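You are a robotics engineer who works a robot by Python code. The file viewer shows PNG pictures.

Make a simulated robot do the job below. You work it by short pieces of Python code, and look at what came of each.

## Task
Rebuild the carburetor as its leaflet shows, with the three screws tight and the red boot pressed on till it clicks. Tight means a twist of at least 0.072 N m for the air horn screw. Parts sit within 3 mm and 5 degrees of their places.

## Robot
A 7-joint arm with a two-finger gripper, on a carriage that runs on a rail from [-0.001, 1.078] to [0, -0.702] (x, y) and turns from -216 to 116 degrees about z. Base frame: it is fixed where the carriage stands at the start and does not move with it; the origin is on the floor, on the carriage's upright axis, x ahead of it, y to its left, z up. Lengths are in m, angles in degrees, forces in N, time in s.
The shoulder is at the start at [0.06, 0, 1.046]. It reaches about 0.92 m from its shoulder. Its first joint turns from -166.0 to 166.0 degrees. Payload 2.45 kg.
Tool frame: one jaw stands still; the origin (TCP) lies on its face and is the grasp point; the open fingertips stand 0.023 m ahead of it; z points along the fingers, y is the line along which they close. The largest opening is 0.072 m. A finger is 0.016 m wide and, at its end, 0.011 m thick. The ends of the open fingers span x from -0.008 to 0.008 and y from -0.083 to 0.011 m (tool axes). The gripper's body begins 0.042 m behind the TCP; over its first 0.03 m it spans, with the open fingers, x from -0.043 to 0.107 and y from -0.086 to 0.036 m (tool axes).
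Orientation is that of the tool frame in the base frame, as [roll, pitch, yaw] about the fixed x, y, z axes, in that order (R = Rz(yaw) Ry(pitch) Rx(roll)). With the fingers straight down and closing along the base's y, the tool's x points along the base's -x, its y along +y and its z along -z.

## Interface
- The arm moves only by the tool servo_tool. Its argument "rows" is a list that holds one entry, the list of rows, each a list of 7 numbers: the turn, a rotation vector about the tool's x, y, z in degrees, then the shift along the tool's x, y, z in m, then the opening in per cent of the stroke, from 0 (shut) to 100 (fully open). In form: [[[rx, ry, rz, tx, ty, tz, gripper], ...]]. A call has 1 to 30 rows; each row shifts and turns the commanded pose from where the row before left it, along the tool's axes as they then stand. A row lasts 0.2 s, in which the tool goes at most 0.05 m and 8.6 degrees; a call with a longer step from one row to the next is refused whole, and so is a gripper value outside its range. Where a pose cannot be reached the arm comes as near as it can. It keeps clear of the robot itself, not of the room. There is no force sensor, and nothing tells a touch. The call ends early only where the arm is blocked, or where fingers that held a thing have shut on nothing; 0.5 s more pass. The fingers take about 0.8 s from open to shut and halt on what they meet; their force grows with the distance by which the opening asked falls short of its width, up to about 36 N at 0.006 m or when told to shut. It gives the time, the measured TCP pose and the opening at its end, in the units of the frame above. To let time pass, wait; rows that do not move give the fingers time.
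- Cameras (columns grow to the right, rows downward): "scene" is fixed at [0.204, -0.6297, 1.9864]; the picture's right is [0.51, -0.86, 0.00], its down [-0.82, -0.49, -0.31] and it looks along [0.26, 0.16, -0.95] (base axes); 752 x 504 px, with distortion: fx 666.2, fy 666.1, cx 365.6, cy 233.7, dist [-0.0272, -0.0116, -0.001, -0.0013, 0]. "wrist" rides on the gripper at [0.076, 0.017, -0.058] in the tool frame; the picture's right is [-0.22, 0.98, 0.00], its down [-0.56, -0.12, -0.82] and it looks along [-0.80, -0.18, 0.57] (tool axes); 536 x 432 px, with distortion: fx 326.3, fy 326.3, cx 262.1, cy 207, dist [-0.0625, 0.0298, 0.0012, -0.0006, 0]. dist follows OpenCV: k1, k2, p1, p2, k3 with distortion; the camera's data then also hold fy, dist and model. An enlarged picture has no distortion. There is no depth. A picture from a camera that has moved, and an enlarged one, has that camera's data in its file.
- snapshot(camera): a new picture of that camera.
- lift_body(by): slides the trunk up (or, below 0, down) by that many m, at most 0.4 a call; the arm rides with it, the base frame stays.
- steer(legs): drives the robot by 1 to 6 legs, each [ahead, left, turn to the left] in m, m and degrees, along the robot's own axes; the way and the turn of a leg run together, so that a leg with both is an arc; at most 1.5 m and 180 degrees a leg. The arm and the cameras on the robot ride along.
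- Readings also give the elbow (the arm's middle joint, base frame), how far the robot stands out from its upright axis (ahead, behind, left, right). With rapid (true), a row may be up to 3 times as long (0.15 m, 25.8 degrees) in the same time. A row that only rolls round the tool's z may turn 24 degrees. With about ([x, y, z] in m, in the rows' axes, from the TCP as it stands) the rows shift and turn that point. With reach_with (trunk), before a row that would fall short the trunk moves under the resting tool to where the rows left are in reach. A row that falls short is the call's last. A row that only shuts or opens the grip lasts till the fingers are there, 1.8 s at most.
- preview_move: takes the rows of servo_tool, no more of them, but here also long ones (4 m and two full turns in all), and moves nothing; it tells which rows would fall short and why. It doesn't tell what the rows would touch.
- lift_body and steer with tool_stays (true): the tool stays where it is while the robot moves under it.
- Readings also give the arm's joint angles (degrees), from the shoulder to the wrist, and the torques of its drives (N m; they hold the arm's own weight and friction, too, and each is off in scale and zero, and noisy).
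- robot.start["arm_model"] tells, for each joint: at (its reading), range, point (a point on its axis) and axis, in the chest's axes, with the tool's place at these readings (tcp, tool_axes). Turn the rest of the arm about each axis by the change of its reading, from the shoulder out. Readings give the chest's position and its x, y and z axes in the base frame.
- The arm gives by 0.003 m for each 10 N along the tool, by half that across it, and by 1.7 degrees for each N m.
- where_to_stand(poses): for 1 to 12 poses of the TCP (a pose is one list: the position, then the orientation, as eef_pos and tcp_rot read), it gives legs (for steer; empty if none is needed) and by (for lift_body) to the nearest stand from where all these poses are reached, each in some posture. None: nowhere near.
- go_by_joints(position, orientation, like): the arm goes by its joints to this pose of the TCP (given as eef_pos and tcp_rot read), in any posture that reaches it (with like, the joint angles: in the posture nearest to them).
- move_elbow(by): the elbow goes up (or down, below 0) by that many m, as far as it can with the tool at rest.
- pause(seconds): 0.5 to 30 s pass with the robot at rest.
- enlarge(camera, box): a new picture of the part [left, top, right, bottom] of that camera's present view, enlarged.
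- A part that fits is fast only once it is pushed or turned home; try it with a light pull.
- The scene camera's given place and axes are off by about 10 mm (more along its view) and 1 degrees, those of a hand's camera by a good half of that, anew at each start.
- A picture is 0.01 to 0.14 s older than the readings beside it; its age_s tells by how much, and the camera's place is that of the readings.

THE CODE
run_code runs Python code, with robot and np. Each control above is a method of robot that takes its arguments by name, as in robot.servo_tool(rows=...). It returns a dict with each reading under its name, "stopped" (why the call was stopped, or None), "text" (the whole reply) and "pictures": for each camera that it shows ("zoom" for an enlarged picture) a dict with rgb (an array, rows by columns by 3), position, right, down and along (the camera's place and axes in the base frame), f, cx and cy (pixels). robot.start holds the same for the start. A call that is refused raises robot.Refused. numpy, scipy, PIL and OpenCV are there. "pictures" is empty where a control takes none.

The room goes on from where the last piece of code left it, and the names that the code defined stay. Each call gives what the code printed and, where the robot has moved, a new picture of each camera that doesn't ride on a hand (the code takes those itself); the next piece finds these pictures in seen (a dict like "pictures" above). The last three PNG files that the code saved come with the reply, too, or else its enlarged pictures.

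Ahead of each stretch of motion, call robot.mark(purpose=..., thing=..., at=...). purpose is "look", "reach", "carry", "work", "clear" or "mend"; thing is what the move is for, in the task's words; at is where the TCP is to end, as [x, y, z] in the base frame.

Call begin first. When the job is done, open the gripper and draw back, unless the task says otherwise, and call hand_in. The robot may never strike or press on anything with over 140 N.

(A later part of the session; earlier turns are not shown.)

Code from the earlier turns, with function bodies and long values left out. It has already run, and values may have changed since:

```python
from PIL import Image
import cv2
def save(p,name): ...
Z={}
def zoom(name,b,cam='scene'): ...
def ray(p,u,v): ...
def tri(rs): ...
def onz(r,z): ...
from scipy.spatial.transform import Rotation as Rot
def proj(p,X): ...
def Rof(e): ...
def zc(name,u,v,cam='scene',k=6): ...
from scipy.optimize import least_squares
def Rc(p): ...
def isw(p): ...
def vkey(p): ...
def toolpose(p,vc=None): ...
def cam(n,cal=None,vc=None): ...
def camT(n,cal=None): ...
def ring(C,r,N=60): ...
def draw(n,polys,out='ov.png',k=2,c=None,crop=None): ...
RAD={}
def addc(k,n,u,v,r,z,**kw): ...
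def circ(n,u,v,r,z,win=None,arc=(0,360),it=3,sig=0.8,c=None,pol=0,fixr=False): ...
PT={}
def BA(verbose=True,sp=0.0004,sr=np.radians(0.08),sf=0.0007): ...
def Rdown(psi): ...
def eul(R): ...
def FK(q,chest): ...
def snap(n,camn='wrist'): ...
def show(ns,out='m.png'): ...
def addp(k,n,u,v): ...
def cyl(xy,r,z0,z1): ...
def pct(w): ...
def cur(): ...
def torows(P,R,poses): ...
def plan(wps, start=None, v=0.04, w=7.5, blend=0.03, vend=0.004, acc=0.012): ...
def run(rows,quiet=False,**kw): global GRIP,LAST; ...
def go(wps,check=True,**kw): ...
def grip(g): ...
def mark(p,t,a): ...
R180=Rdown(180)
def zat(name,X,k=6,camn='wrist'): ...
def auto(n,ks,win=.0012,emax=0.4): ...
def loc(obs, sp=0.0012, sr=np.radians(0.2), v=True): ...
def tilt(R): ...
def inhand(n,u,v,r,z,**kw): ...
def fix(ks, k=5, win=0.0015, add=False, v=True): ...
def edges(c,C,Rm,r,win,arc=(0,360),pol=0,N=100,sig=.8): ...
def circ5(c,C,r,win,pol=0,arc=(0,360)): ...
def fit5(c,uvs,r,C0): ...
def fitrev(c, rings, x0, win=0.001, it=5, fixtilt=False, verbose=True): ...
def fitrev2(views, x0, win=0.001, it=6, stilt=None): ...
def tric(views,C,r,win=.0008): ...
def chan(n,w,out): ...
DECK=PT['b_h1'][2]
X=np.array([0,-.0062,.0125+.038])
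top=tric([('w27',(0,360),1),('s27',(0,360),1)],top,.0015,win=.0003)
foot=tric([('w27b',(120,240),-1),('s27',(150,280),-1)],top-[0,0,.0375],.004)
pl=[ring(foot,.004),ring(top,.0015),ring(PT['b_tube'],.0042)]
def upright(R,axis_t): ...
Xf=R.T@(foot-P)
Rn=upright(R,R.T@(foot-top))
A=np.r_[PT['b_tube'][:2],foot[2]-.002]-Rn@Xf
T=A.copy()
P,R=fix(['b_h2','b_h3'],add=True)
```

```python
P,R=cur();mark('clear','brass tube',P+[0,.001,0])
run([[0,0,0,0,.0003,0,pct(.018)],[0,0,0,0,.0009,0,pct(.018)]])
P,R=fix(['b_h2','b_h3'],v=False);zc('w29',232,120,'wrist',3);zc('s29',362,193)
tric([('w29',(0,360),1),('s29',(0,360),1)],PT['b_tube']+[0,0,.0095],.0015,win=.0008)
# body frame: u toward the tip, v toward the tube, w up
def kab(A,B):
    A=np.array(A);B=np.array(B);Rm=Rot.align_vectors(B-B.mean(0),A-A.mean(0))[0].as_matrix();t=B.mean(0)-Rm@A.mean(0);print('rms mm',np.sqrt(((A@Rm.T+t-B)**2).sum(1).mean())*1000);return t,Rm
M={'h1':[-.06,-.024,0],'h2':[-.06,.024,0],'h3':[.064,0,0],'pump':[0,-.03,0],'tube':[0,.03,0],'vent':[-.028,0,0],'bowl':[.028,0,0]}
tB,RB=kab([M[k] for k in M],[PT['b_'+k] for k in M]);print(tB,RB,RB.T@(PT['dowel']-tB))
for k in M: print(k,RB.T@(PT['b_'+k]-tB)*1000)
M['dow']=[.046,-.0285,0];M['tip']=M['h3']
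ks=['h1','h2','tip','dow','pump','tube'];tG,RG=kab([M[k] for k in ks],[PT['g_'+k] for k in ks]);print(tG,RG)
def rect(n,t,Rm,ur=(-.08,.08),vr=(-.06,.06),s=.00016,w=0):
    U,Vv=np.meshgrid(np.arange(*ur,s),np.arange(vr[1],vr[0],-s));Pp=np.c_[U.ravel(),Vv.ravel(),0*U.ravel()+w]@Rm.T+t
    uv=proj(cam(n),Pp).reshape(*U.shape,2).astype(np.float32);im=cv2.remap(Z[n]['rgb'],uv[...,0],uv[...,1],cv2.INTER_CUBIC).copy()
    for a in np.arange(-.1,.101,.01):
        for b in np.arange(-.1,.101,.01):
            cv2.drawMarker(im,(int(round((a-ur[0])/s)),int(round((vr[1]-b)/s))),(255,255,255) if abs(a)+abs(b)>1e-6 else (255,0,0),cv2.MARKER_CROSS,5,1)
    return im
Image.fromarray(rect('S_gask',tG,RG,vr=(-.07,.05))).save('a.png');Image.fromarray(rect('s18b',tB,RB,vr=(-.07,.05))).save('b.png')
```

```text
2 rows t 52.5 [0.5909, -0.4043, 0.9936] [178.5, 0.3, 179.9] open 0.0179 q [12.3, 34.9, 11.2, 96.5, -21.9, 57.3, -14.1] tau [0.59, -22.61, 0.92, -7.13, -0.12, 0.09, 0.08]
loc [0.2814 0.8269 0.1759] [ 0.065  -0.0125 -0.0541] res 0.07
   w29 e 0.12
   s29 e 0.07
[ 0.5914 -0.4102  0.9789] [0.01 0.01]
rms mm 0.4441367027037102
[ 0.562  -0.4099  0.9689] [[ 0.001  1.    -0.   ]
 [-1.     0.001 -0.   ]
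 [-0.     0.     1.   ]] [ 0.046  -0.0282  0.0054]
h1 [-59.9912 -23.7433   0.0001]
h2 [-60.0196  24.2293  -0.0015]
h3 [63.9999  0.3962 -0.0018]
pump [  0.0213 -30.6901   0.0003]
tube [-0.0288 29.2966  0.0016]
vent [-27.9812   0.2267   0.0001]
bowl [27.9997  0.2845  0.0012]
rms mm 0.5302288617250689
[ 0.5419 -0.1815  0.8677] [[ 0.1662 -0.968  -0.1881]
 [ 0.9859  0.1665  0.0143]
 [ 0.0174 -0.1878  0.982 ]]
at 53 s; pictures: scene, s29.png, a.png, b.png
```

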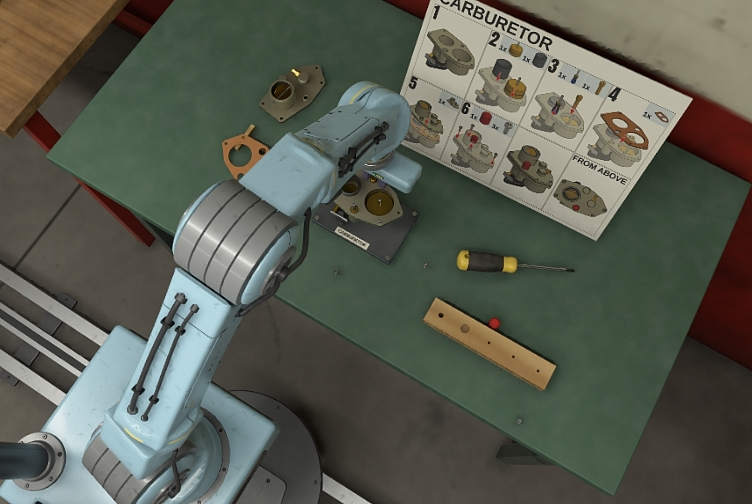

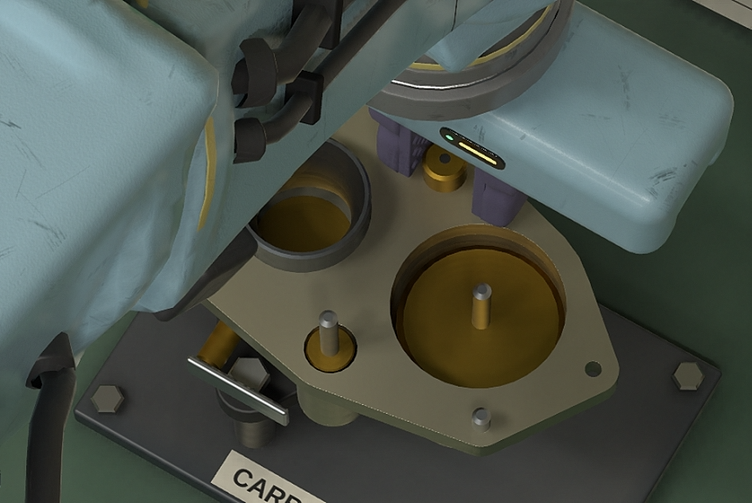

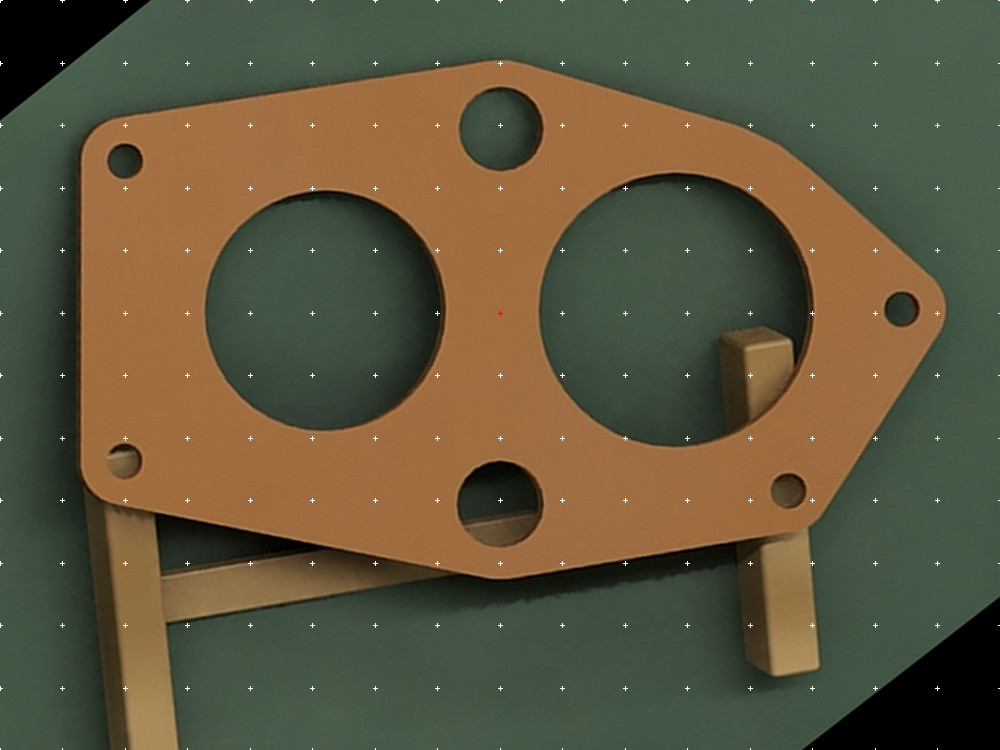

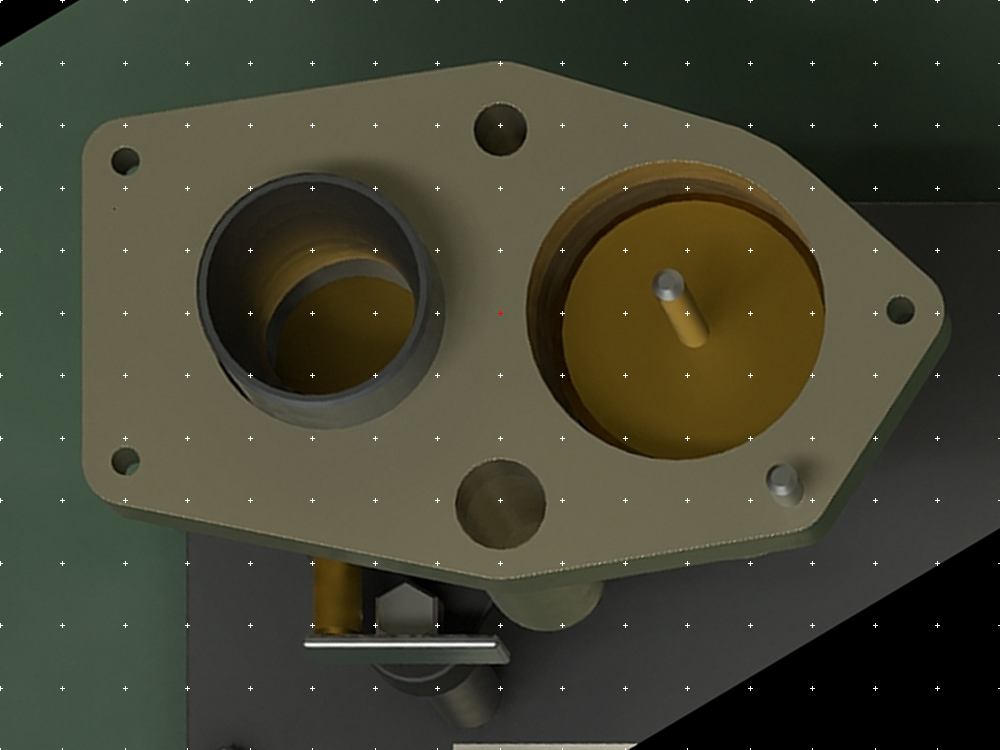

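```python
M['pump']=[0,-.031,0];M['tube']=[0,.029,0]
def bodyframe():
    ks=['h1','h2','h3','pump','tube','vent','bowl'];return kab([M[k] for k in ks],[PT['b_'+k] for k in ks])
tB,RB=bodyframe();print(tB,RB.T@(PT['dowel']-tB))
ks=['h1','h2','tip','dow','pump','tube'];tG,RG=kab([M[k] for k in ks],[PT['g_'+k] for k in ks])
GR={'h1':.0028,'h2':.0028,'tip':.0028,'dow':.0028,'pump':.0069,'tube':.0067,'vent':.0192,'bowl':.0219}
def fitobj(items,t,Rm,win=.001,it=5,st=.01,sr=.2,v=True):
    # items: (camera, centre in object, r, arc or half-angle toward the camera, pol)
    t0,R0_=t.copy(),Rm.copy();x=np.zeros(6)
    pose=lambda x:(t0+x[:3],Rot.from_rotvec(x[3:]).as_matrix()@R0_)
    for k in range(it):
        t,Rm=pose(x);Ds=[]
        for c,C,r,arc,pol in items:
            Cw=t+Rm@C
            if np.isscalar(arc):
                d=Rm.T@(c['position']-Cw);a=np.degrees(np.arctan2(d[1],d[0]));arc=(a-arc,a+arc)
            D,px=edges(c,Cw,Rm,r,max(win,2.5*np.linalg.norm(Cw-c['position'])/c['f']),arc,pol,N=30)
            uv=proj(c,D+c['position']);h,w=c['rgb'].shape[:2];ok=(uv[:,0]>3)&(uv[:,0]<w-4)&(uv[:,1]>3)&(uv[:,1]<h-4);Ds.append((D[ok],np.hypot(px*.4,.00006)))
        def res(x,sep=False):
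            t,Rm=pose(x);nn=Rm[:,2];o=[]
            for (c,C,r,arc,pol),(D,px) in zip(items,Ds):
                Cw=t+Rm@C;s=((Cw-c['position'])@nn)/(D@nn);o.append((np.linalg.norm(c['position']+D*s[:,None]-Cw,axis=1)-r)/(.001 if sep else px))
            return o if sep else np.concatenate(o+[x[:3]/st,x[3:]/sr])
        x=least_squares(res,x,loss='cauchy' if k else 'soft_l1',f_scale=1.5,x_scale=[1e-4]*3+[.003]*3).x;win*=.65
    t,Rm=pose(x)
    if v: print('obj',t,'d',x[:3]*1000,np.degrees(x[3:]),[(round(float(np.median(o)),2),round(float(np.median(np.abs(o))),2)) if len(o) else None for o in res(x,True)])
    return t,Rm
def gi(n,ks,arc=180,c=None,RR=None,pol=1):
    c=c or cam(n);return [(c,np.array(M[k],float),(RR or GR)[k],arc,pol) for k in ks]
tG,RG=fitobj(gi('S_gask',list(GR))+gi('w0b',list(GR))+gi('w3c',['h1','h2','tip','dow','pump','tube','bowl'])+gi('w7b',['h1','h2','pump','tube','vent']),tG,RG,win=.0006)
print(RG)
def orings(t,Rm,RR): return [ring(M[k],r)@Rm.T+t for k,r in RR.items()]
draw('w3c',orings(tG,RG,GR),'a.png',k=4,crop=(250,100,536,350))
Image.fromarray(cv2.resize(Z['S_gask']['rgb'][40:240,190:400],None,fx=4,fy=4,interpolation=cv2.INTER_CUBIC)).save('b.png')
```

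```text
rms mm 0.02899005928016305
[ 0.5623 -0.4099  0.9689] [ 0.046  -0.0286  0.0054]
rms mm 0.33541671531382916
obj [ 0.5414 -0.1815  0.868 ] d [-0.1444 -0.1359  0.3198] [0.2778 0.3816 0.1985] [(0.05, 0.06), (0.04, 0.06), (0.01, 0.07), (-0.0, 0.36), (0.0, 0.02), (-0.0, 0.08), (0.03, 0.04), (0.02, 0.05), (-0.05, 0.07), (-0.09, 0.09), (-0.06, 0.12), (-0.07, 0.18), (-0.08, 0.1), (-0.07, 0.08), (-0.04, 0.07), (-0.05, 0.06), (0.02, 0.09), (0.02, 0.03), (0.02, 0.12), (-0.03, 0.22), (-0.02, 0.07), (0.02, 0.11), (-0.03, 0.12), (-0.02, 0.25), (0.02, 0.25), (-0.05, 0.28), (-0.03, 0.3), (0.0, 0.26)]
[[ 0.1627 -0.9699 -0.1814]
 [ 0.9864  0.1638  0.0089]
 [ 0.0211 -0.1804  0.9834]]
at 53 s; pictures: a.png, b.png
```

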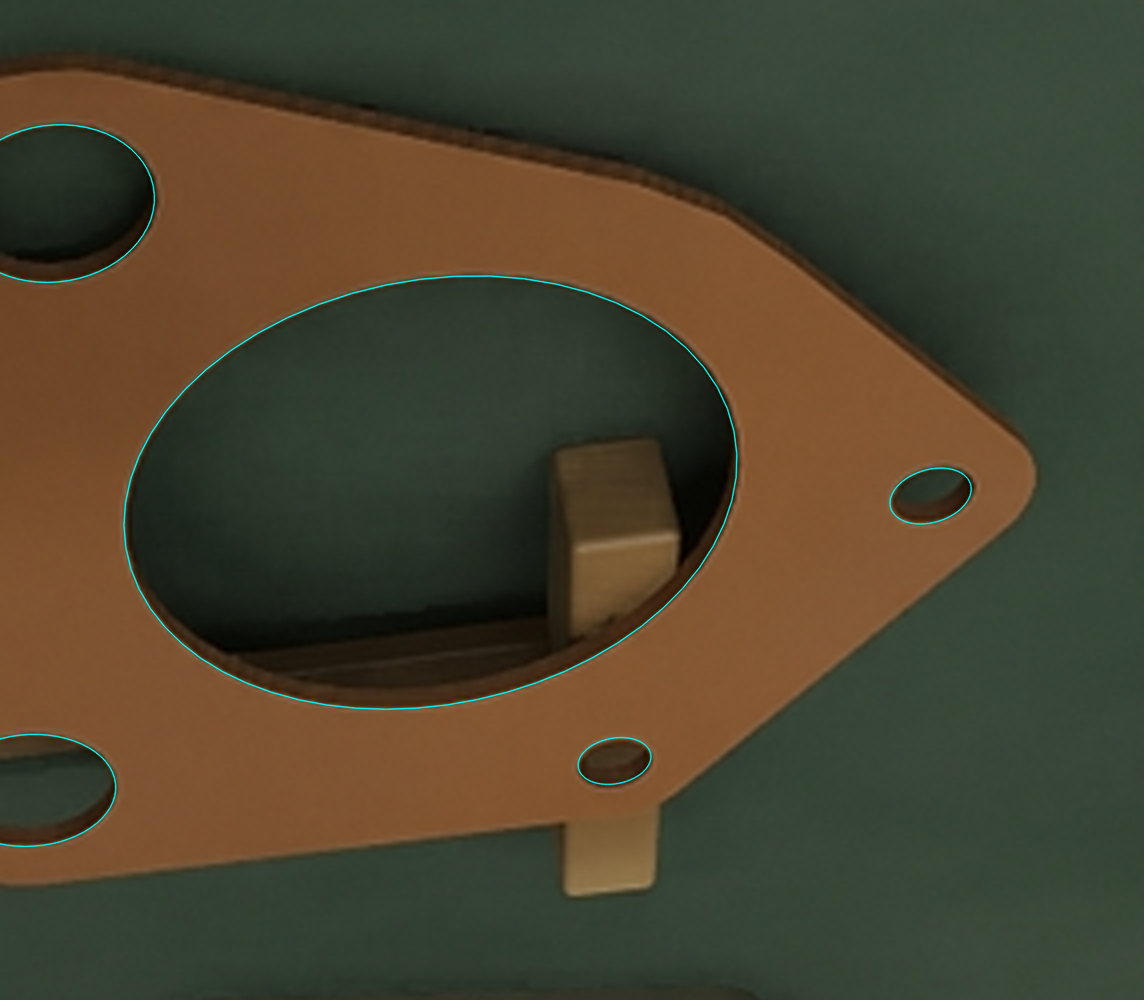

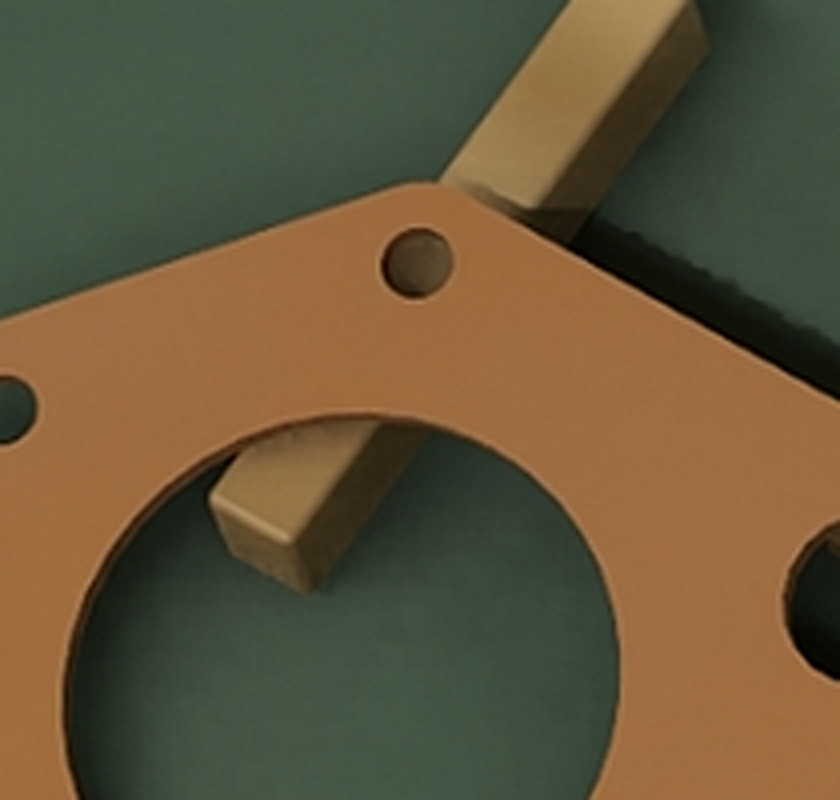

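```python
toG=lambda X:RG.T@(X-tG)*1000
a,e=tri([ray(cam('S_gask'),190+290/4,40+545/4),ray(cam('w3c'),250+572/4,100+548/4)]);print(a,toG(a),e)
b,e=tri([ray(cam('S_gask'),190+212/4,40+495/4),ray(cam('w3c'),250+680/4,100+538/4)]);print(b,toG(b),e)
c_=onz(ray(cam('S_gask'),190+533/4,40+207/4),a[2]);print(c_,toG(c_))
def onplane(r,t,Rm): o,d=r;return o+d*((t-o)@Rm[:,2])/(d@Rm[:,2])
e1=toG(onplane(ray(cam('S_gask'),190+450/4-.4,40+187/4-.4),tG,RG));e2=toG(onplane(ray(cam('S_gask'),190+840/4-.4,40+402/4-.4),tG,RG));print(e1,e2,np.degrees(np.arctan2(*(e1-e2)[[1,0]])))
ang=np.radians(9.0);yt=np.array([-np.sin(ang),np.cos(ang),0]);zt=np.array([0,0,-1.]);RGT=np.c_[np.cross(yt,zt),yt,zt]
PGT=np.array(M['bowl'])-yt*np.sqrt(.0219**2-.008**2)+[0,0,.023-.0055]
print('width',(PGT-e1/1000)@yt,'finger corners',[(PGT+RGT@[x,y,.023])*1000 for x in(-.008,.008) for y in(0,.011)])
print('tip heights',[(tG+RG@(PGT+RGT@[0,y,.023]))[2] for y in (.013,0,-.017,-.035)])
```

```text
[ 0.554  -0.1435  0.8685] [39.5572 -6.0752 -1.4645] [np.float64(0.00023870493051709164), np.float64(0.00023870493051706345)]
[ 0.5545 -0.1358  0.8685] [47.2247 -5.2512 -1.4932] [np.float64(0.00033949120329441313), np.float64(0.00033949120329434797)]
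[ 0.5875 -0.1435  0.8685] [ 44.9911 -38.5068  -7.5299]
[ 48.0363 -35.15    -0.    ] [ 12.3183 -41.1765  -0.    ] 9.577033507724739
width 0.017465068678710824 finger corners [array([ 39.0907, -18.884 ,  -5.5   ]), array([37.3699, -8.0195, -5.5   ]), array([ 23.2876, -21.387 ,  -5.5   ]), array([ 21.5669, -10.5224,  -5.5   ])]
tip heights [np.float64(0.8645100250736337), np.float64(0.866868977521101), np.float64(0.8699537614908661), np.float64(0.8732200033412055)]
at 53 s; pictures: none, as the robot has not moved
```

```python
ang=np.radians(9.5);yt=np.array([-np.sin(ang),np.cos(ang),0]);RGT=np.c_[np.cross(yt,zt),yt,zt]
PGT=np.array(M['bowl'])-yt*np.sqrt(.0219**2-.008**2)+[0,0,.023-.006]
Rg=RG@RGT;Pg=tG+RG@PGT;print(Pg,eul(Rg))
P,R=cur();H=Pg+Rg@[0,.003,-.014];mark('reach','gasket',Pg)
go([(P+[0,0,.036],R180,None),([.565,-.27,1.02],Rdown(235),pct(.028)),(H+Rg@[0,0,-.03],Rg,None),(H,Rg,None)],blend=.04)
snap('W30');zc('w30',230,110,'wrist',2);print(cur())
draw('W30',orings(tG,RG,GR),'a.png')
```

```text
[ 0.563  -0.1537  0.889 ] [np.float64(-169.54904183369578), np.float64(-0.5136087425518736), np.float64(-90.02323982658697)]
17 rows t 56.4 [0.5569, -0.1531, 0.9025] [-169.4, -0.6, -90.3] open 0.0271 q [-10.6, 43.0, 20.4, 104.4, -47.9, 35.5, -41.1] tau [0.54, -22.28, 1.82, -5.9, -0.34, -0.11, 0.07]
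(array([ 0.557 , -0.1511,  0.9031]), array([[-0.0039, -0.983 ,  0.1837],
       [-0.9999,  0.0019, -0.011 ],
       [ 0.0105, -0.1837, -0.9829]]))
at 56 s; pictures: scene, W30.png, w30.png, a.png
```

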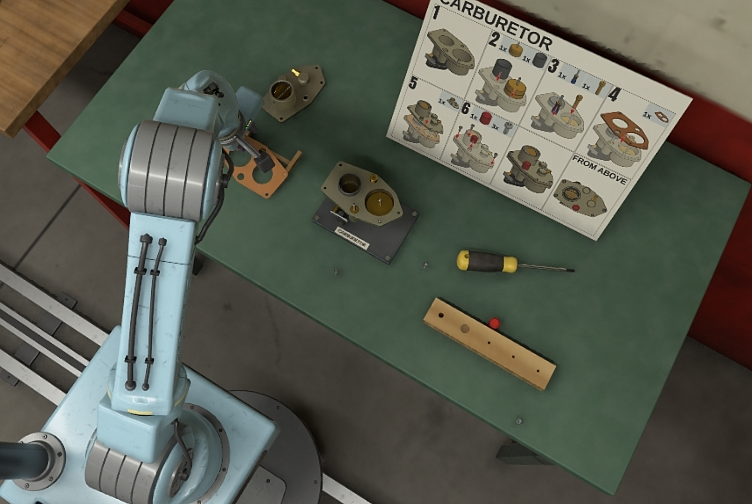

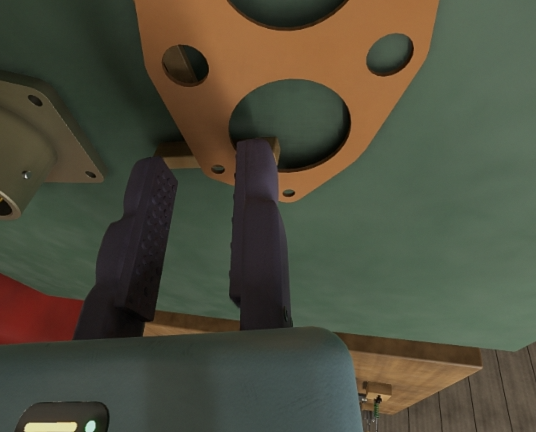

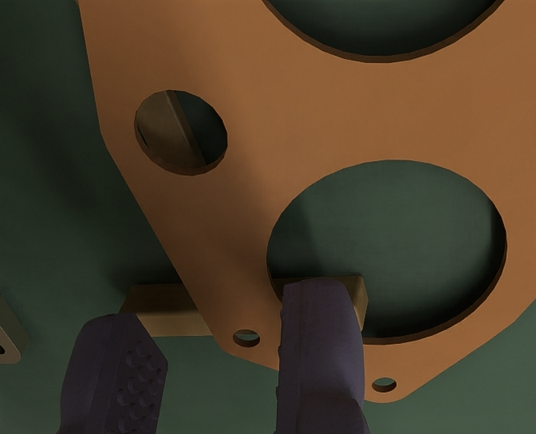

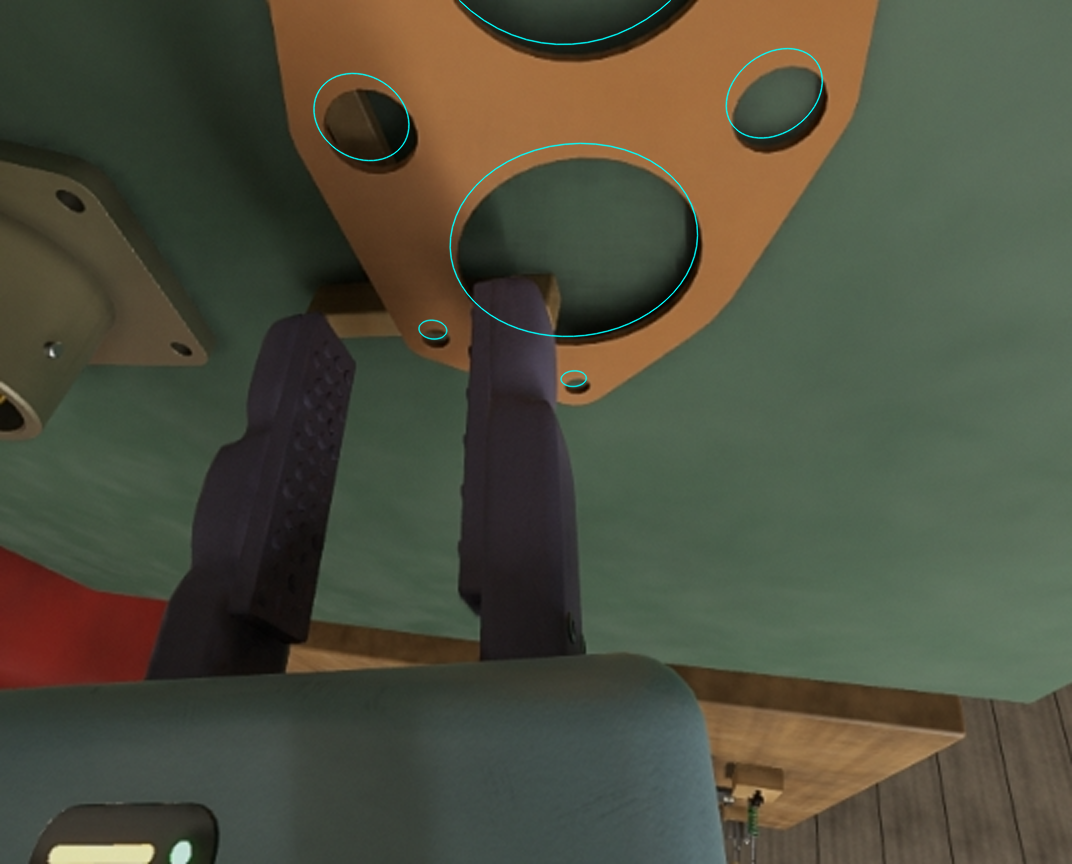

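```python
def gviews(tag):
    zc(tag+'a',195,105,'wrist',3);zc(tag+'b',350,100,'wrist',2.6);zc(tag+'c',265,185,'wrist',4)
def gfit(tag,t,Rm,win=.001,dow=True):
    a,b,c=[camT(tag+s) for s in 'abc']
    it=gi(0,['pump'],c=a)+gi(0,['tube'],c=b)+gi(0,['bowl'],(20,250),c=b)+gi(0,['vent'],(-40,40),c=b)+gi(0,['tip']+['dow']*dow,c=c,arc=80)
    return fitobj(it,t,Rm,win=win)
gviews('g30');P,R=cur()
tT,RT=R.T@(tG-P),R.T@RG
d=onplane(ray(camT('W30'),185,65),tT,RT)-(tT+RT@M['pump']);print(d)
tT,RT=gfit('g30',tT+d,RT)
print('grasp point in tool',tT+RT@PGT,np.degrees(Rot.from_matrix(RT@RGT).as_rotvec()))
draw('W30',orings(tT,RT,GR),'a.png',c=camT('W30'),k=3,crop=(130,0,440,220))
for k,s in [('pump','a'),('tube','b'),('tip','c'),('dow','c')]: addp('g_'+k,'g30'+s,*proj(camT('g30'+s),tT+RT@M[k])[0])
zc('g30h',60,140,'wrist',3.5)
for k,u,v in [('h_h1',35,100),('h_h2',90.5,174.5)]: addc(k,'g30h',*proj(cam('g30h'),onz(ray(cam('W30'),u,v),PT[k][2]))[0],.0028,PT[k][2],win=.0007)
BA(True,sp=.0012,sr=np.radians(.2))
```

```text
[-0.0021  0.0006 -0.    ]
obj [0.0281 0.0225 0.0309] d [-0.0233  0.2528 -1.1485] [0.0899 0.2056 0.1965] [(0.01, 0.02), (0.02, 0.03), (0.03, 0.03), (0.02, 0.02), (0.01, 0.02), (-0.15, 0.26)]
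grasp point in tool [ 0.0004 -0.0026  0.0139] [-0.0424  0.0849  0.0169]
h_h1 g30h [124.1  81.7] r 0.00288 e 0.21 [ 0.65   -0.1731  0.8647]
h_h2 g30h [321.1 337.1] r 0.00285 e 0.23 [ 0.6586 -0.1253  0.8647]
cost 65.187698429179 n 225
  finger 0.0011486898728070777
  finger 0.00024446501244982744
  finger 0.0009067324205680014
  finger 0.00039558495579306686
  finger 0.0008201437767770786
s [  9.9193  -0.059  -14.4288] [ 0.8725 -0.6191  0.1085] +- [2.4997 1.8344 1.5817] [0.092  0.1336 0.0891]
w [ 5.951   9.0424 -0.9679] [-0.4325 -0.0328  0.0914] +- [0.6178 0.5422 0.7061] [0.0795 0.0994 0.1073]
[ 0.0186 -0.3928  1.3176] [ 0.0242 -0.1647 -0.4824] [0.0599 0.0071 0.0404]
[ 0.0188 -0.7578  1.317 ] [ 0.389   0.3682 -0.4607] [-0.0002 -0.0167 -0.0483]
[ 0.3444 -0.4823  1.1157] [-0.6832 -0.5348  1.1266] [-0.0618  0.0464 -0.1652]
[ 0.361  -0.1776  0.9991] [-0.5786  0.5428  0.1459] [-0.0235 -0.0179 -0.036 ]
[ 0.3838 -0.2776  0.9827] [0.505  0.5351 0.1585] [ 0.0063 -0.0073  0.0046]
[ 0.4271 -0.7082  0.9993] [ 0.6473 -1.0085 -0.2007] [-0.146  -0.0381  0.0118]
[ 0.4546 -0.3924  1.0583] [ 1.0482  1.3811 -0.4204] [-0.0166 -0.0034  0.018 ]
[ 0.4574 -0.3896  1.0909] [-0.2327 -0.0102 -0.5976] [ 0.0586  0.0163 -0.0192]
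[ 0.4867 -0.3453  1.052 ] [-1.182  -0.4953 -0.3937] [ 0.0007  0.0259 -0.0103]
[ 0.4879 -0.4197  1.0507] [-1.22    0.4682  0.514 ] [-0.0049  0.0485 -0.0863]
[ 0.488  -0.3473  1.0723] [-0.4628  0.569   0.4921] [ 0.0215 -0.0112 -0.0167]
[ 0.4881 -0.4181  1.0936] [-0.7427 -0.5052  0.0387] [0.026  0.0179 0.0268]
[ 0.5137 -0.3865  1.0832] [ 0.9358  0.3816 -0.5202] [ 0.012  -0.0291  0.032 ]
[ 0.5155 -0.3891  1.0522] [-0.1548 -0.3725 -0.0266] [-0.0005  0.0009 -0.0126]
[ 0.5252 -0.5501  0.9829] [ 0.95   -0.396   1.2593] [-0.0051  0.0774 -0.0048]
[ 0.5293 -0.2264  0.9578] [ 0.659  -0.7588 -0.5803] [0.054  0.0682 0.1676]
b_h1 [ 0.5373 -0.3494  0.9698] [0.7 0.5 0.8] 7
b_h2 [ 0.5853 -0.3492  0.9698] [0.8 0.5 0.8] 11
b_pump [ 0.5304 -0.4094  0.9698] [0.7 0.5 0.8] 6
b_tube [ 0.5904 -0.4092  0.9698] [0.7 0.5 0.8] 6
b_vent [ 0.5613 -0.3813  0.9698] [0.7 0.5 0.8] 5
bolt1 [ 0.5141 -0.3395  0.8715] [0.8 0.6 1. ] 3
sA [ 0.4476 -0.4197  0.8745] [0.9 0.6 1.5] 2
vent [ 0.4574 -0.3159  0.8939] [0.7 0.5 0.9] 4
fl_top [ 0.4321 -0.2036  0.9102] [0.8 0.6 0.9] 3
g_tip [ 0.551  -0.1176  0.87  ] [0.9 0.7 1. ] 4
g_dow [ 0.5757 -0.1403  0.8751] [0.9 0.7 0.9] 4
g_h1 [ 0.5538 -0.2442  0.8722] [0.8 0.6 0.9] 3
g_h2 [ 0.5073 -0.2362  0.8633] [0.8 0.6 0.9] 3
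h_h2 [ 0.6567 -0.1278  0.8658] [1.  0.7 1. ] 4
h_h1 [ 0.6483 -0.1751  0.8658] [1.  0.7 1. ] 4
h_dow [ 0.7517 -0.1987  0.8658] [1.1 0.7 1. ] 3
r1 [ 0.4718 -0.6115  0.8796] [0.8 0.6 0.9] 4
r3 [ 0.4721 -0.7015  0.8796] [0.9 0.7 0.9] 4
r5 [ 0.4723 -0.7915  0.8796] [1.  0.8 0.9] 4
sC [ 0.3863 -0.8019  0.875 ] [1.  0.8 1.2] 3
pump_top [ 0.5031 -0.7304  0.9134] [0.9 0.7 0.9] 5
drv_tip [ 0.6616 -0.7724  0.8652] [1.2 0.8 1.3] 3
b_h3 [ 0.5616 -0.4733  0.9698] [0.7 0.6 0.8] 11
b_bowl [ 0.5614 -0.4373  0.9698] [0.7 0.5 0.8] 4
h_tip [ 0.7745 -0.1733  0.8658] [1.1 0.8 1. ] 1
g_pump [ 0.5708 -0.1859  0.8742] [0.9 0.7 1. ] 4
g_tube [ 0.5123 -0.1759  0.863 ] [0.9 0.6 1. ] 4
r2 [ 0.4719 -0.6565  0.8796] [0.8 0.6 0.9] 4
r4 [ 0.4721 -0.7465  0.8796] [0.9 0.7 0.9] 5
sB [ 0.537  -0.5454  0.875 ] [0.9 0.6 1.1] 3
tube [ 0.6018 -0.5268  0.8976] [0.8 0.6 0.9] 4
dowel [ 0.533  -0.4553  0.9752] [0.8 0.6 0.9] 3
boot [ 0.5067 -0.6946  0.8799] [0.9 0.7 0.9] 3
bolt2 [ 0.5143 -0.4835  0.8719] [0.9 0.6 1.1] 3
bolt3 [ 0.6086 -0.4833  0.8715] [0.9 0.6 1. ] 4
fl_face [ 0.4317 -0.2034  0.8877] [0.8 0.6 0.9] 3
at 56 s; pictures: g30c.png, a.png, g30h.png
```

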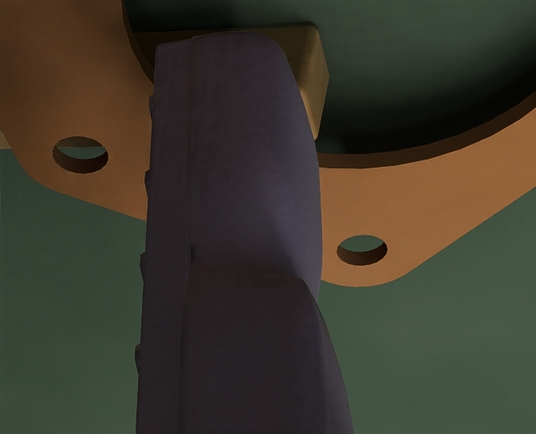

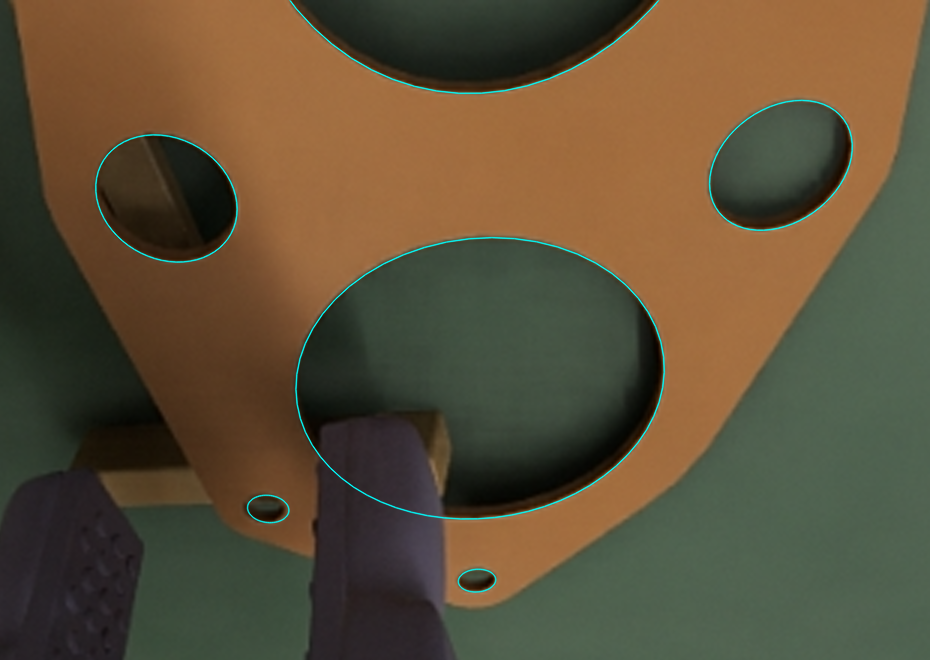

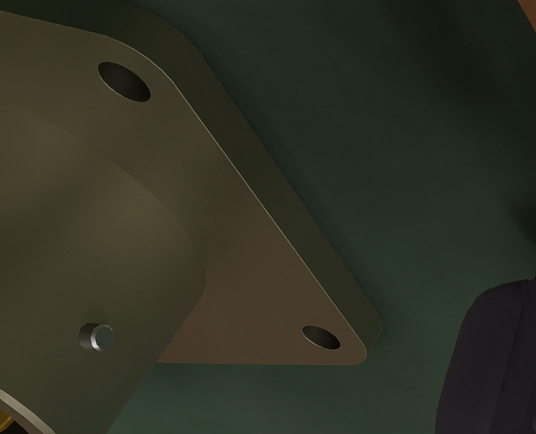

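```python
tT,RT=gfit('g30',tT+[.00085,.0004,-.0007],RT,dow=False);g=tT+RT@PGT;print(g)
TAB=PT['vent'][2]-.034;DECK=PT['b_h1'][2];tB,RB=bodyframe()
P,R=cur();T=P+R@(g+[0,.0005,0]);mark('reach','gasket',T)
go([(T+R@[0,.0012,-.005],None,pct(.025),.006),(T,None,pct(.025),.003)])
gviews('g31');tT,RT=gfit('g31',tT-g-[0,.0005,0],RT,dow=False,win=.0015);print('grasp point in tool',tT+RT@PGT,np.degrees(Rot.from_matrix(RT@RGT).as_rotvec()))
```

```text
obj [0.0289 0.023  0.0302] d [-0.0751  0.0898  0.0473] [-0.125  -0.0607 -0.1057] [(0.01, 0.02), (0.02, 0.03), (0.03, 0.03), (0.02, 0.02), (0.0, 0.02)]
[ 0.0012 -0.0021  0.0133]
rms mm 0.026923772766496757
4 rows t 57.7 [0.5603, -0.1552, 0.8897] [-169.4, -0.6, -90.2] open 0.0241 q [-10.8, 44.4, 19.5, 104.0, -48.4, 34.2, -40.4] tau [0.66, -23.13, 2.0, -6.52, -0.27, 0.03, 0.07]
obj [0.0267 0.0244 0.0171] d [-0.9334 -0.1436  0.16  ] [0.0165 0.0117 0.0308] [(0.01, 0.02), (0.02, 0.02), (0.03, 0.03), (0.02, 0.02), (0.0, 0.02)]
grasp point in tool [-0.0009 -0.0007  0.0002] [-0.1508  0.0359 -0.0581]
at 58 s; pictures: scene, g31a.png, g31b.png, g31c.png
```

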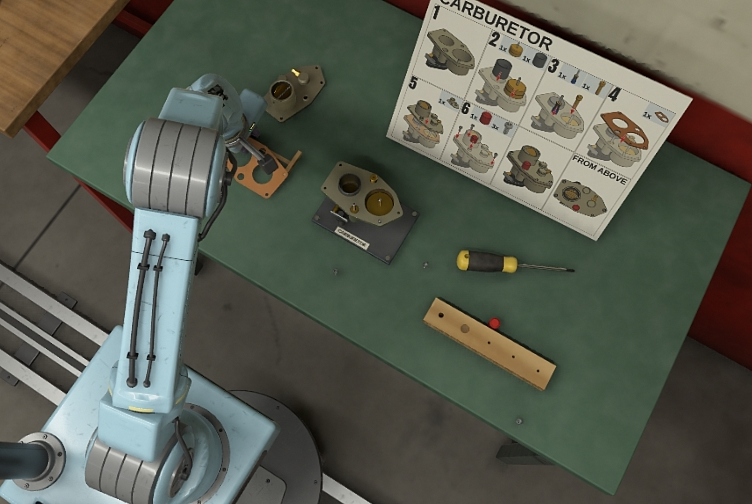

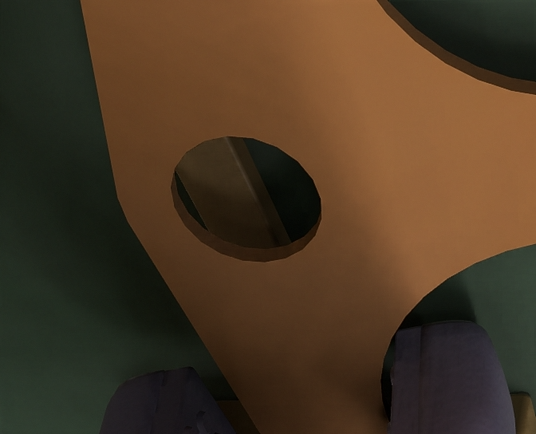

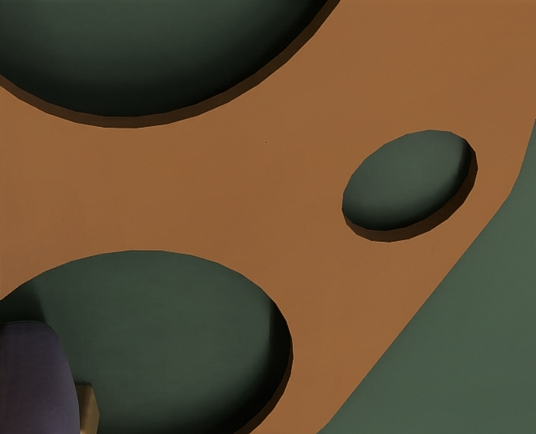

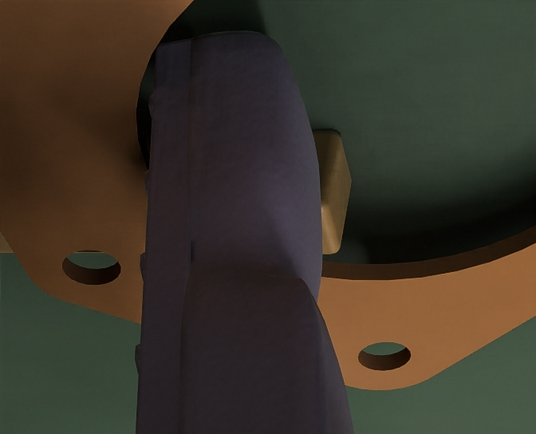

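```python
run([[0,0,0,0,0,0,pct(.0205)],[0,0,0,0,0,0,pct(.014)]])
gviews('g32');tT,RT=gfit('g32',tT+[0,.0008,0],RT,dow=False,win=.0015);print('grasp point in tool',tT+RT@PGT,np.degrees(Rot.from_matrix(RT@RGT).as_rotvec()))
draw(snap('W32'),orings(tT,RT,GR),'a.png',c=camT('W32'),k=3,crop=(130,0,440,260))
```

```text
2 rows t 58.2 [0.5604, -0.1551, 0.8897] [-169.4, -0.6, -90.2] open 0.0166 q [-10.8, 44.4, 19.5, 104.0, -48.4, 34.2, -40.4] tau [1.12, -23.74, 2.14, -5.91, -0.2, 0.04, 0.03]
obj [0.0273 0.0253 0.0166] d [ 0.5418  0.1241 -0.4777] [-0.8359 -0.1665 -0.6275] [(0.01, 0.02), (0.02, 0.03), (0.03, 0.03), (0.02, 0.02), (0.0, 0.02)]
grasp point in tool [-0.0006  0.0003 -0.    ] [-0.9864 -0.1302 -0.686 ]
at 58 s; pictures: scene, g32c.png, W32.png, a.png
```

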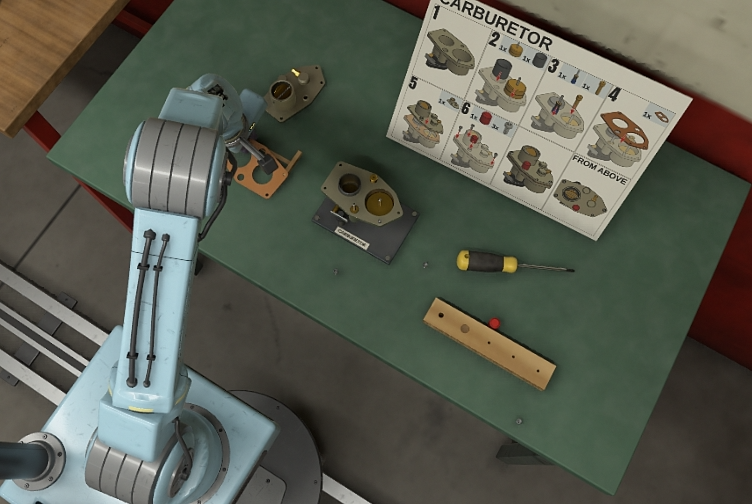

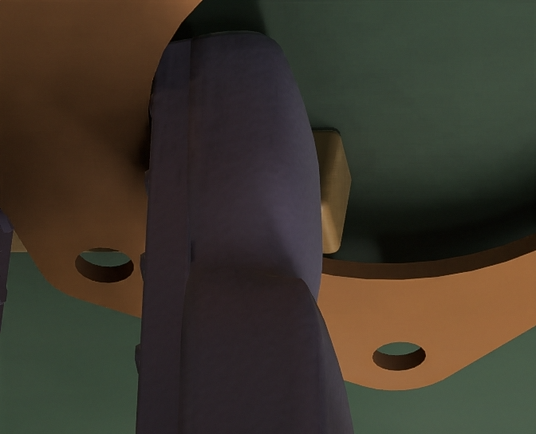

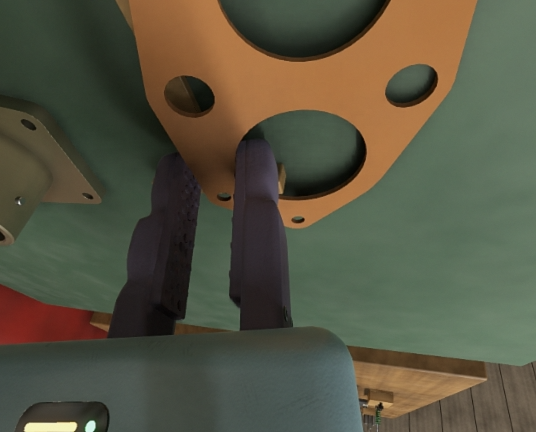

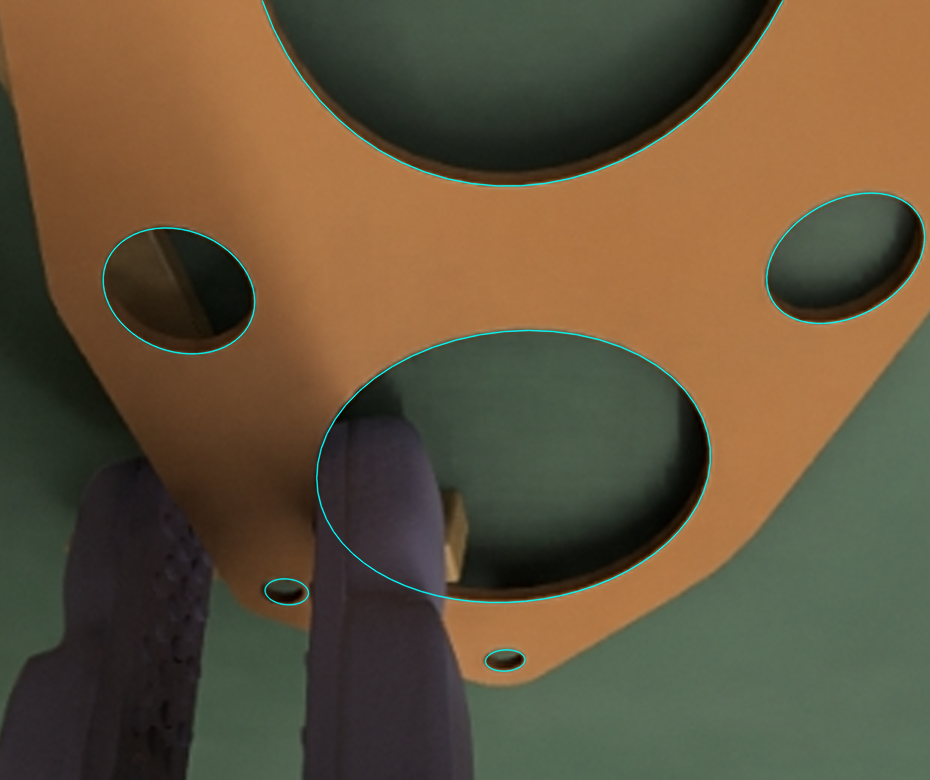

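```python
P,R=cur();mark('carry','gasket',tB+RB@PGT+[0,0,.006])
go([(P+[0,0,.008],None,None,.003)])
gviews('g33');tT,RT=gfit('g33',tT,RT,dow=False,win=.0015);print('grasp point in tool',tT+RT@PGT,np.degrees(Rot.from_matrix(RT@RGT).as_rotvec()))
draw(snap('W33'),orings(tT,RT,GR),'a.png',c=camT('W33'),k=2,crop=(130,0,440,260))
import os
for f in ['g33a','g33b','g33c','W33']: os.remove(f+'.png')
```

```text
3 rows t 59.3 [0.5611, -0.1561, 0.8975] [-169.4, -0.6, -90.3] open 0.0163 q [-10.3, 43.7, 20.1, 103.8, -48.0, 35.2, -41.5] tau [0.61, -23.2, 2.25, -6.39, -0.3, 0.08, 0.01]
obj [0.0273 0.0255 0.0166] d [ 0.0289  0.2049 -0.0106] [-0.0316 -0.0049 -0.0461] [(0.01, 0.02), (0.02, 0.02), (0.03, 0.03), (0.02, 0.02), (-0.0, 0.01)]
grasp point in tool [-0.0006  0.0005 -0.    ] [-1.018  -0.1349 -0.7321]
at 59 s; pictures: scene, a.png
```

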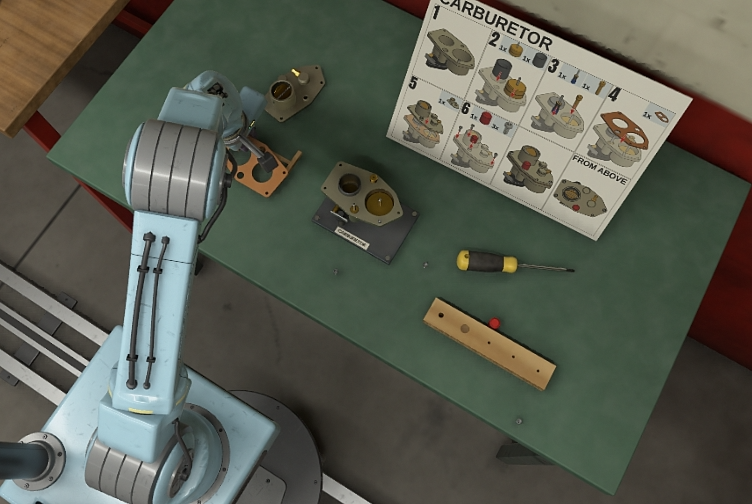

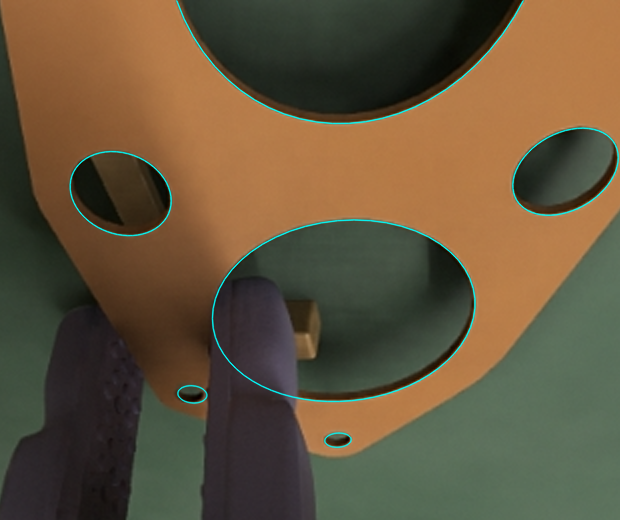

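```python
def tool_for(t,Rm,tT,RT): Rt=Rm@RT.T;return t-Rt@tT,Rt
P,R=cur();H,Rh=tool_for(tB+[0,0,.029],RB,tT,RT);print(H,eul(Rh))
go([(P+[-.004,0,.04],Rdown(262),None),([.55,-.25,1.02],Rdown(195),None),(H+[0,0,.016],Rh,None),(H,Rh,None)],blend=.04,v=.025,acc=.006,w=7)
gviews('g34');tT,RT=gfit('g34',tT,RT,dow=False,win=.001);print('grasp point in tool',tT+RT@PGT,np.degrees(Rot.from_matrix(RT@RGT).as_rotvec()))
P,R=cur();print(P,tilt(R));snap('W34');zc('s34',362,193)
draw('s34',orings(P+R@tT,R@RT,GR),'a.png',k=1)
```

```text
[ 0.5407 -0.4402  1.0157] [np.float64(-178.98448652801548), np.float64(-0.1298327534420584), np.float64(98.90607622858408)]
29 rows t 65.4 [0.5419, -0.44, 1.0138] [-178.8, -0.6, 98.6] open 0.0163 q [0.9, 28.7, -11.0, 104.0, -8.3, 57.4, 50.7] tau [0.54, -20.8, -0.94, -6.91, -0.2, 0.32, 0.05]
obj [0.0273 0.0255 0.0166] d [0.0215 0.0172 0.0086] [-0.0008 -0.0097  0.0203] [(0.02, 0.02), (0.03, 0.03), (0.03, 0.03), (0.02, 0.02), (0.02, 0.04)]
grasp point in tool [-0.0006  0.0006 -0.    ] [-1.0188 -0.1448 -0.7119]
[ 0.5424 -0.4418  1.0146] [-1.2534  0.2244 98.7501]
at 65 s; pictures: scene, W34.png, s34.png, a.png
```

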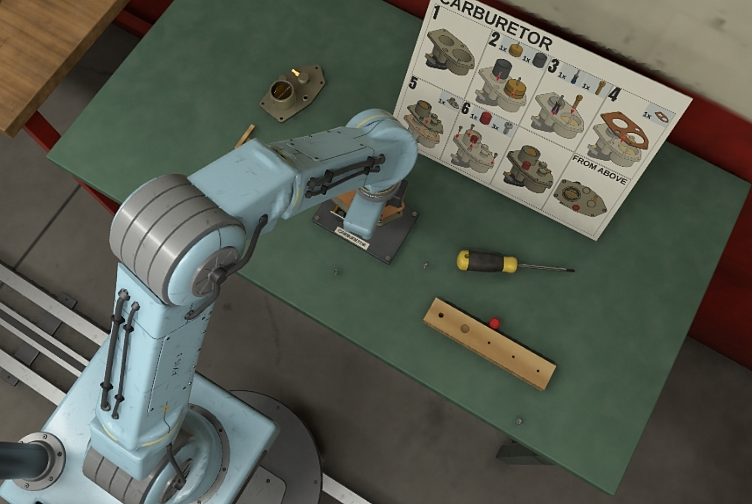

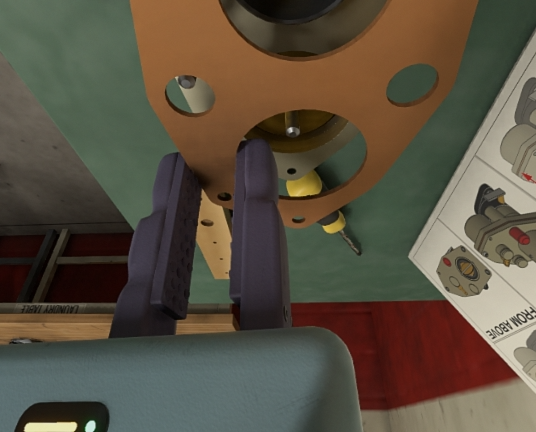

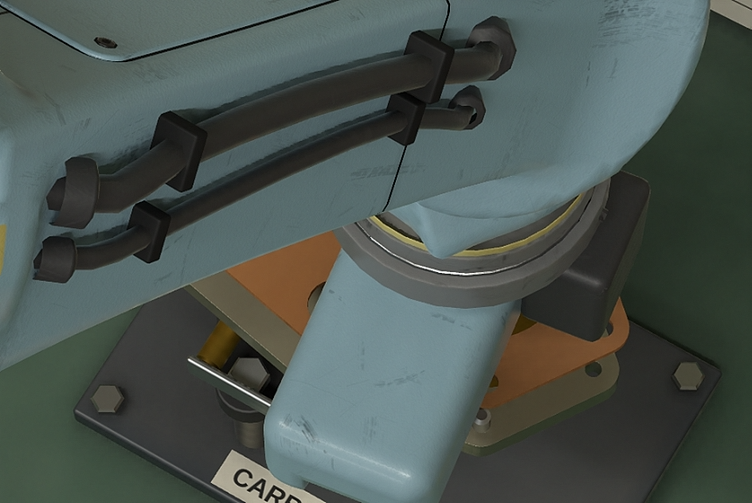

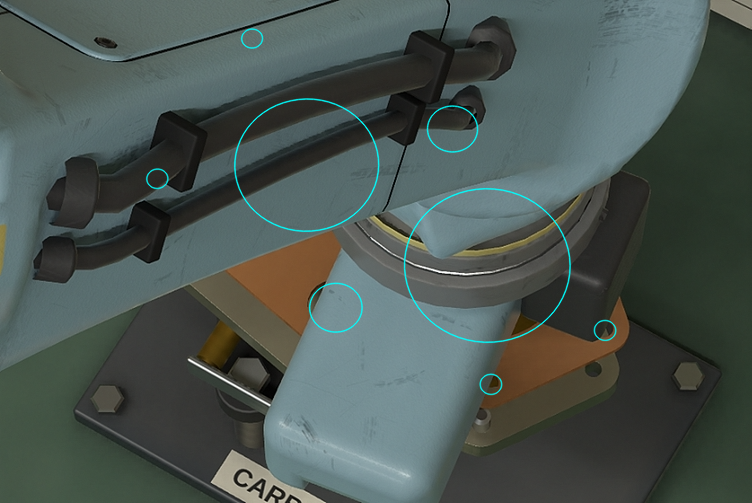

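```python
toB=lambda X:RB.T@(X-tB)
vt=tric([('s18b',(0,360),1),('w21',(130,330),1)],tB+RB@[-.028,0,.010],.01695);M['vtop']=toB(vt);print(M['vtop'])
d0,_=tri([ray(cam('w6a'),70,171),ray(cam('s18b'),481.5,415)]);print(circ('w6a',70,171,.0015,d0[2],win=.0003),toB(d0))
dw=tric([('s18b',(0,360),0),('w6a',(0,360),0)],d0,.0015,win=.0002);M['dtop']=toB(dw);print(M['dtop'])
M['ttop']=toB(tric([('w29',(0,360),1),('s29',(0,360),1)],PT['b_tube']+[0,0,.01],.0015,win=.0008));print(M['ttop'])
zc('b34a',295,150,'wrist',5);zc('b34b',190,92,'wrist',6);zc('b34c',300,40,'wrist',4)
pl=[ring(M[k],r)@RB.T+tB for k,r in [('h3',.00226),('bowl',.024),('vtop',.01695),('dtop',.0015)]]
for s in 'abc': draw('b34'+s,pl,s+'.png',k=1)
```

```text
s18b e 0.07
   w21 e 0.07
[ 0.5615 -0.3818  0.9796] [0. 0.]
[-0.0275  0.0002  0.0099]
(array([ 70.5662, 173.9154]), np.float64(0.0015424682549283078), np.float64(0.15210107290848146), array([ 0.5329, -0.4557,  0.9763])) [ 0.0462 -0.0289  0.0065]
   s18b e 0.20
   w6a e 0.22
[ 0.5327 -0.4554  0.9767] [0.07 0.07]
[ 0.046  -0.0289  0.007 ]
   w29 e 0.11
   s29 e 0.07
[ 0.5904 -0.4096  0.9798] [0.03 0.03]
[0.0004 0.029  0.01  ]
at 65 s; pictures: a.png, b.png, c.png
```

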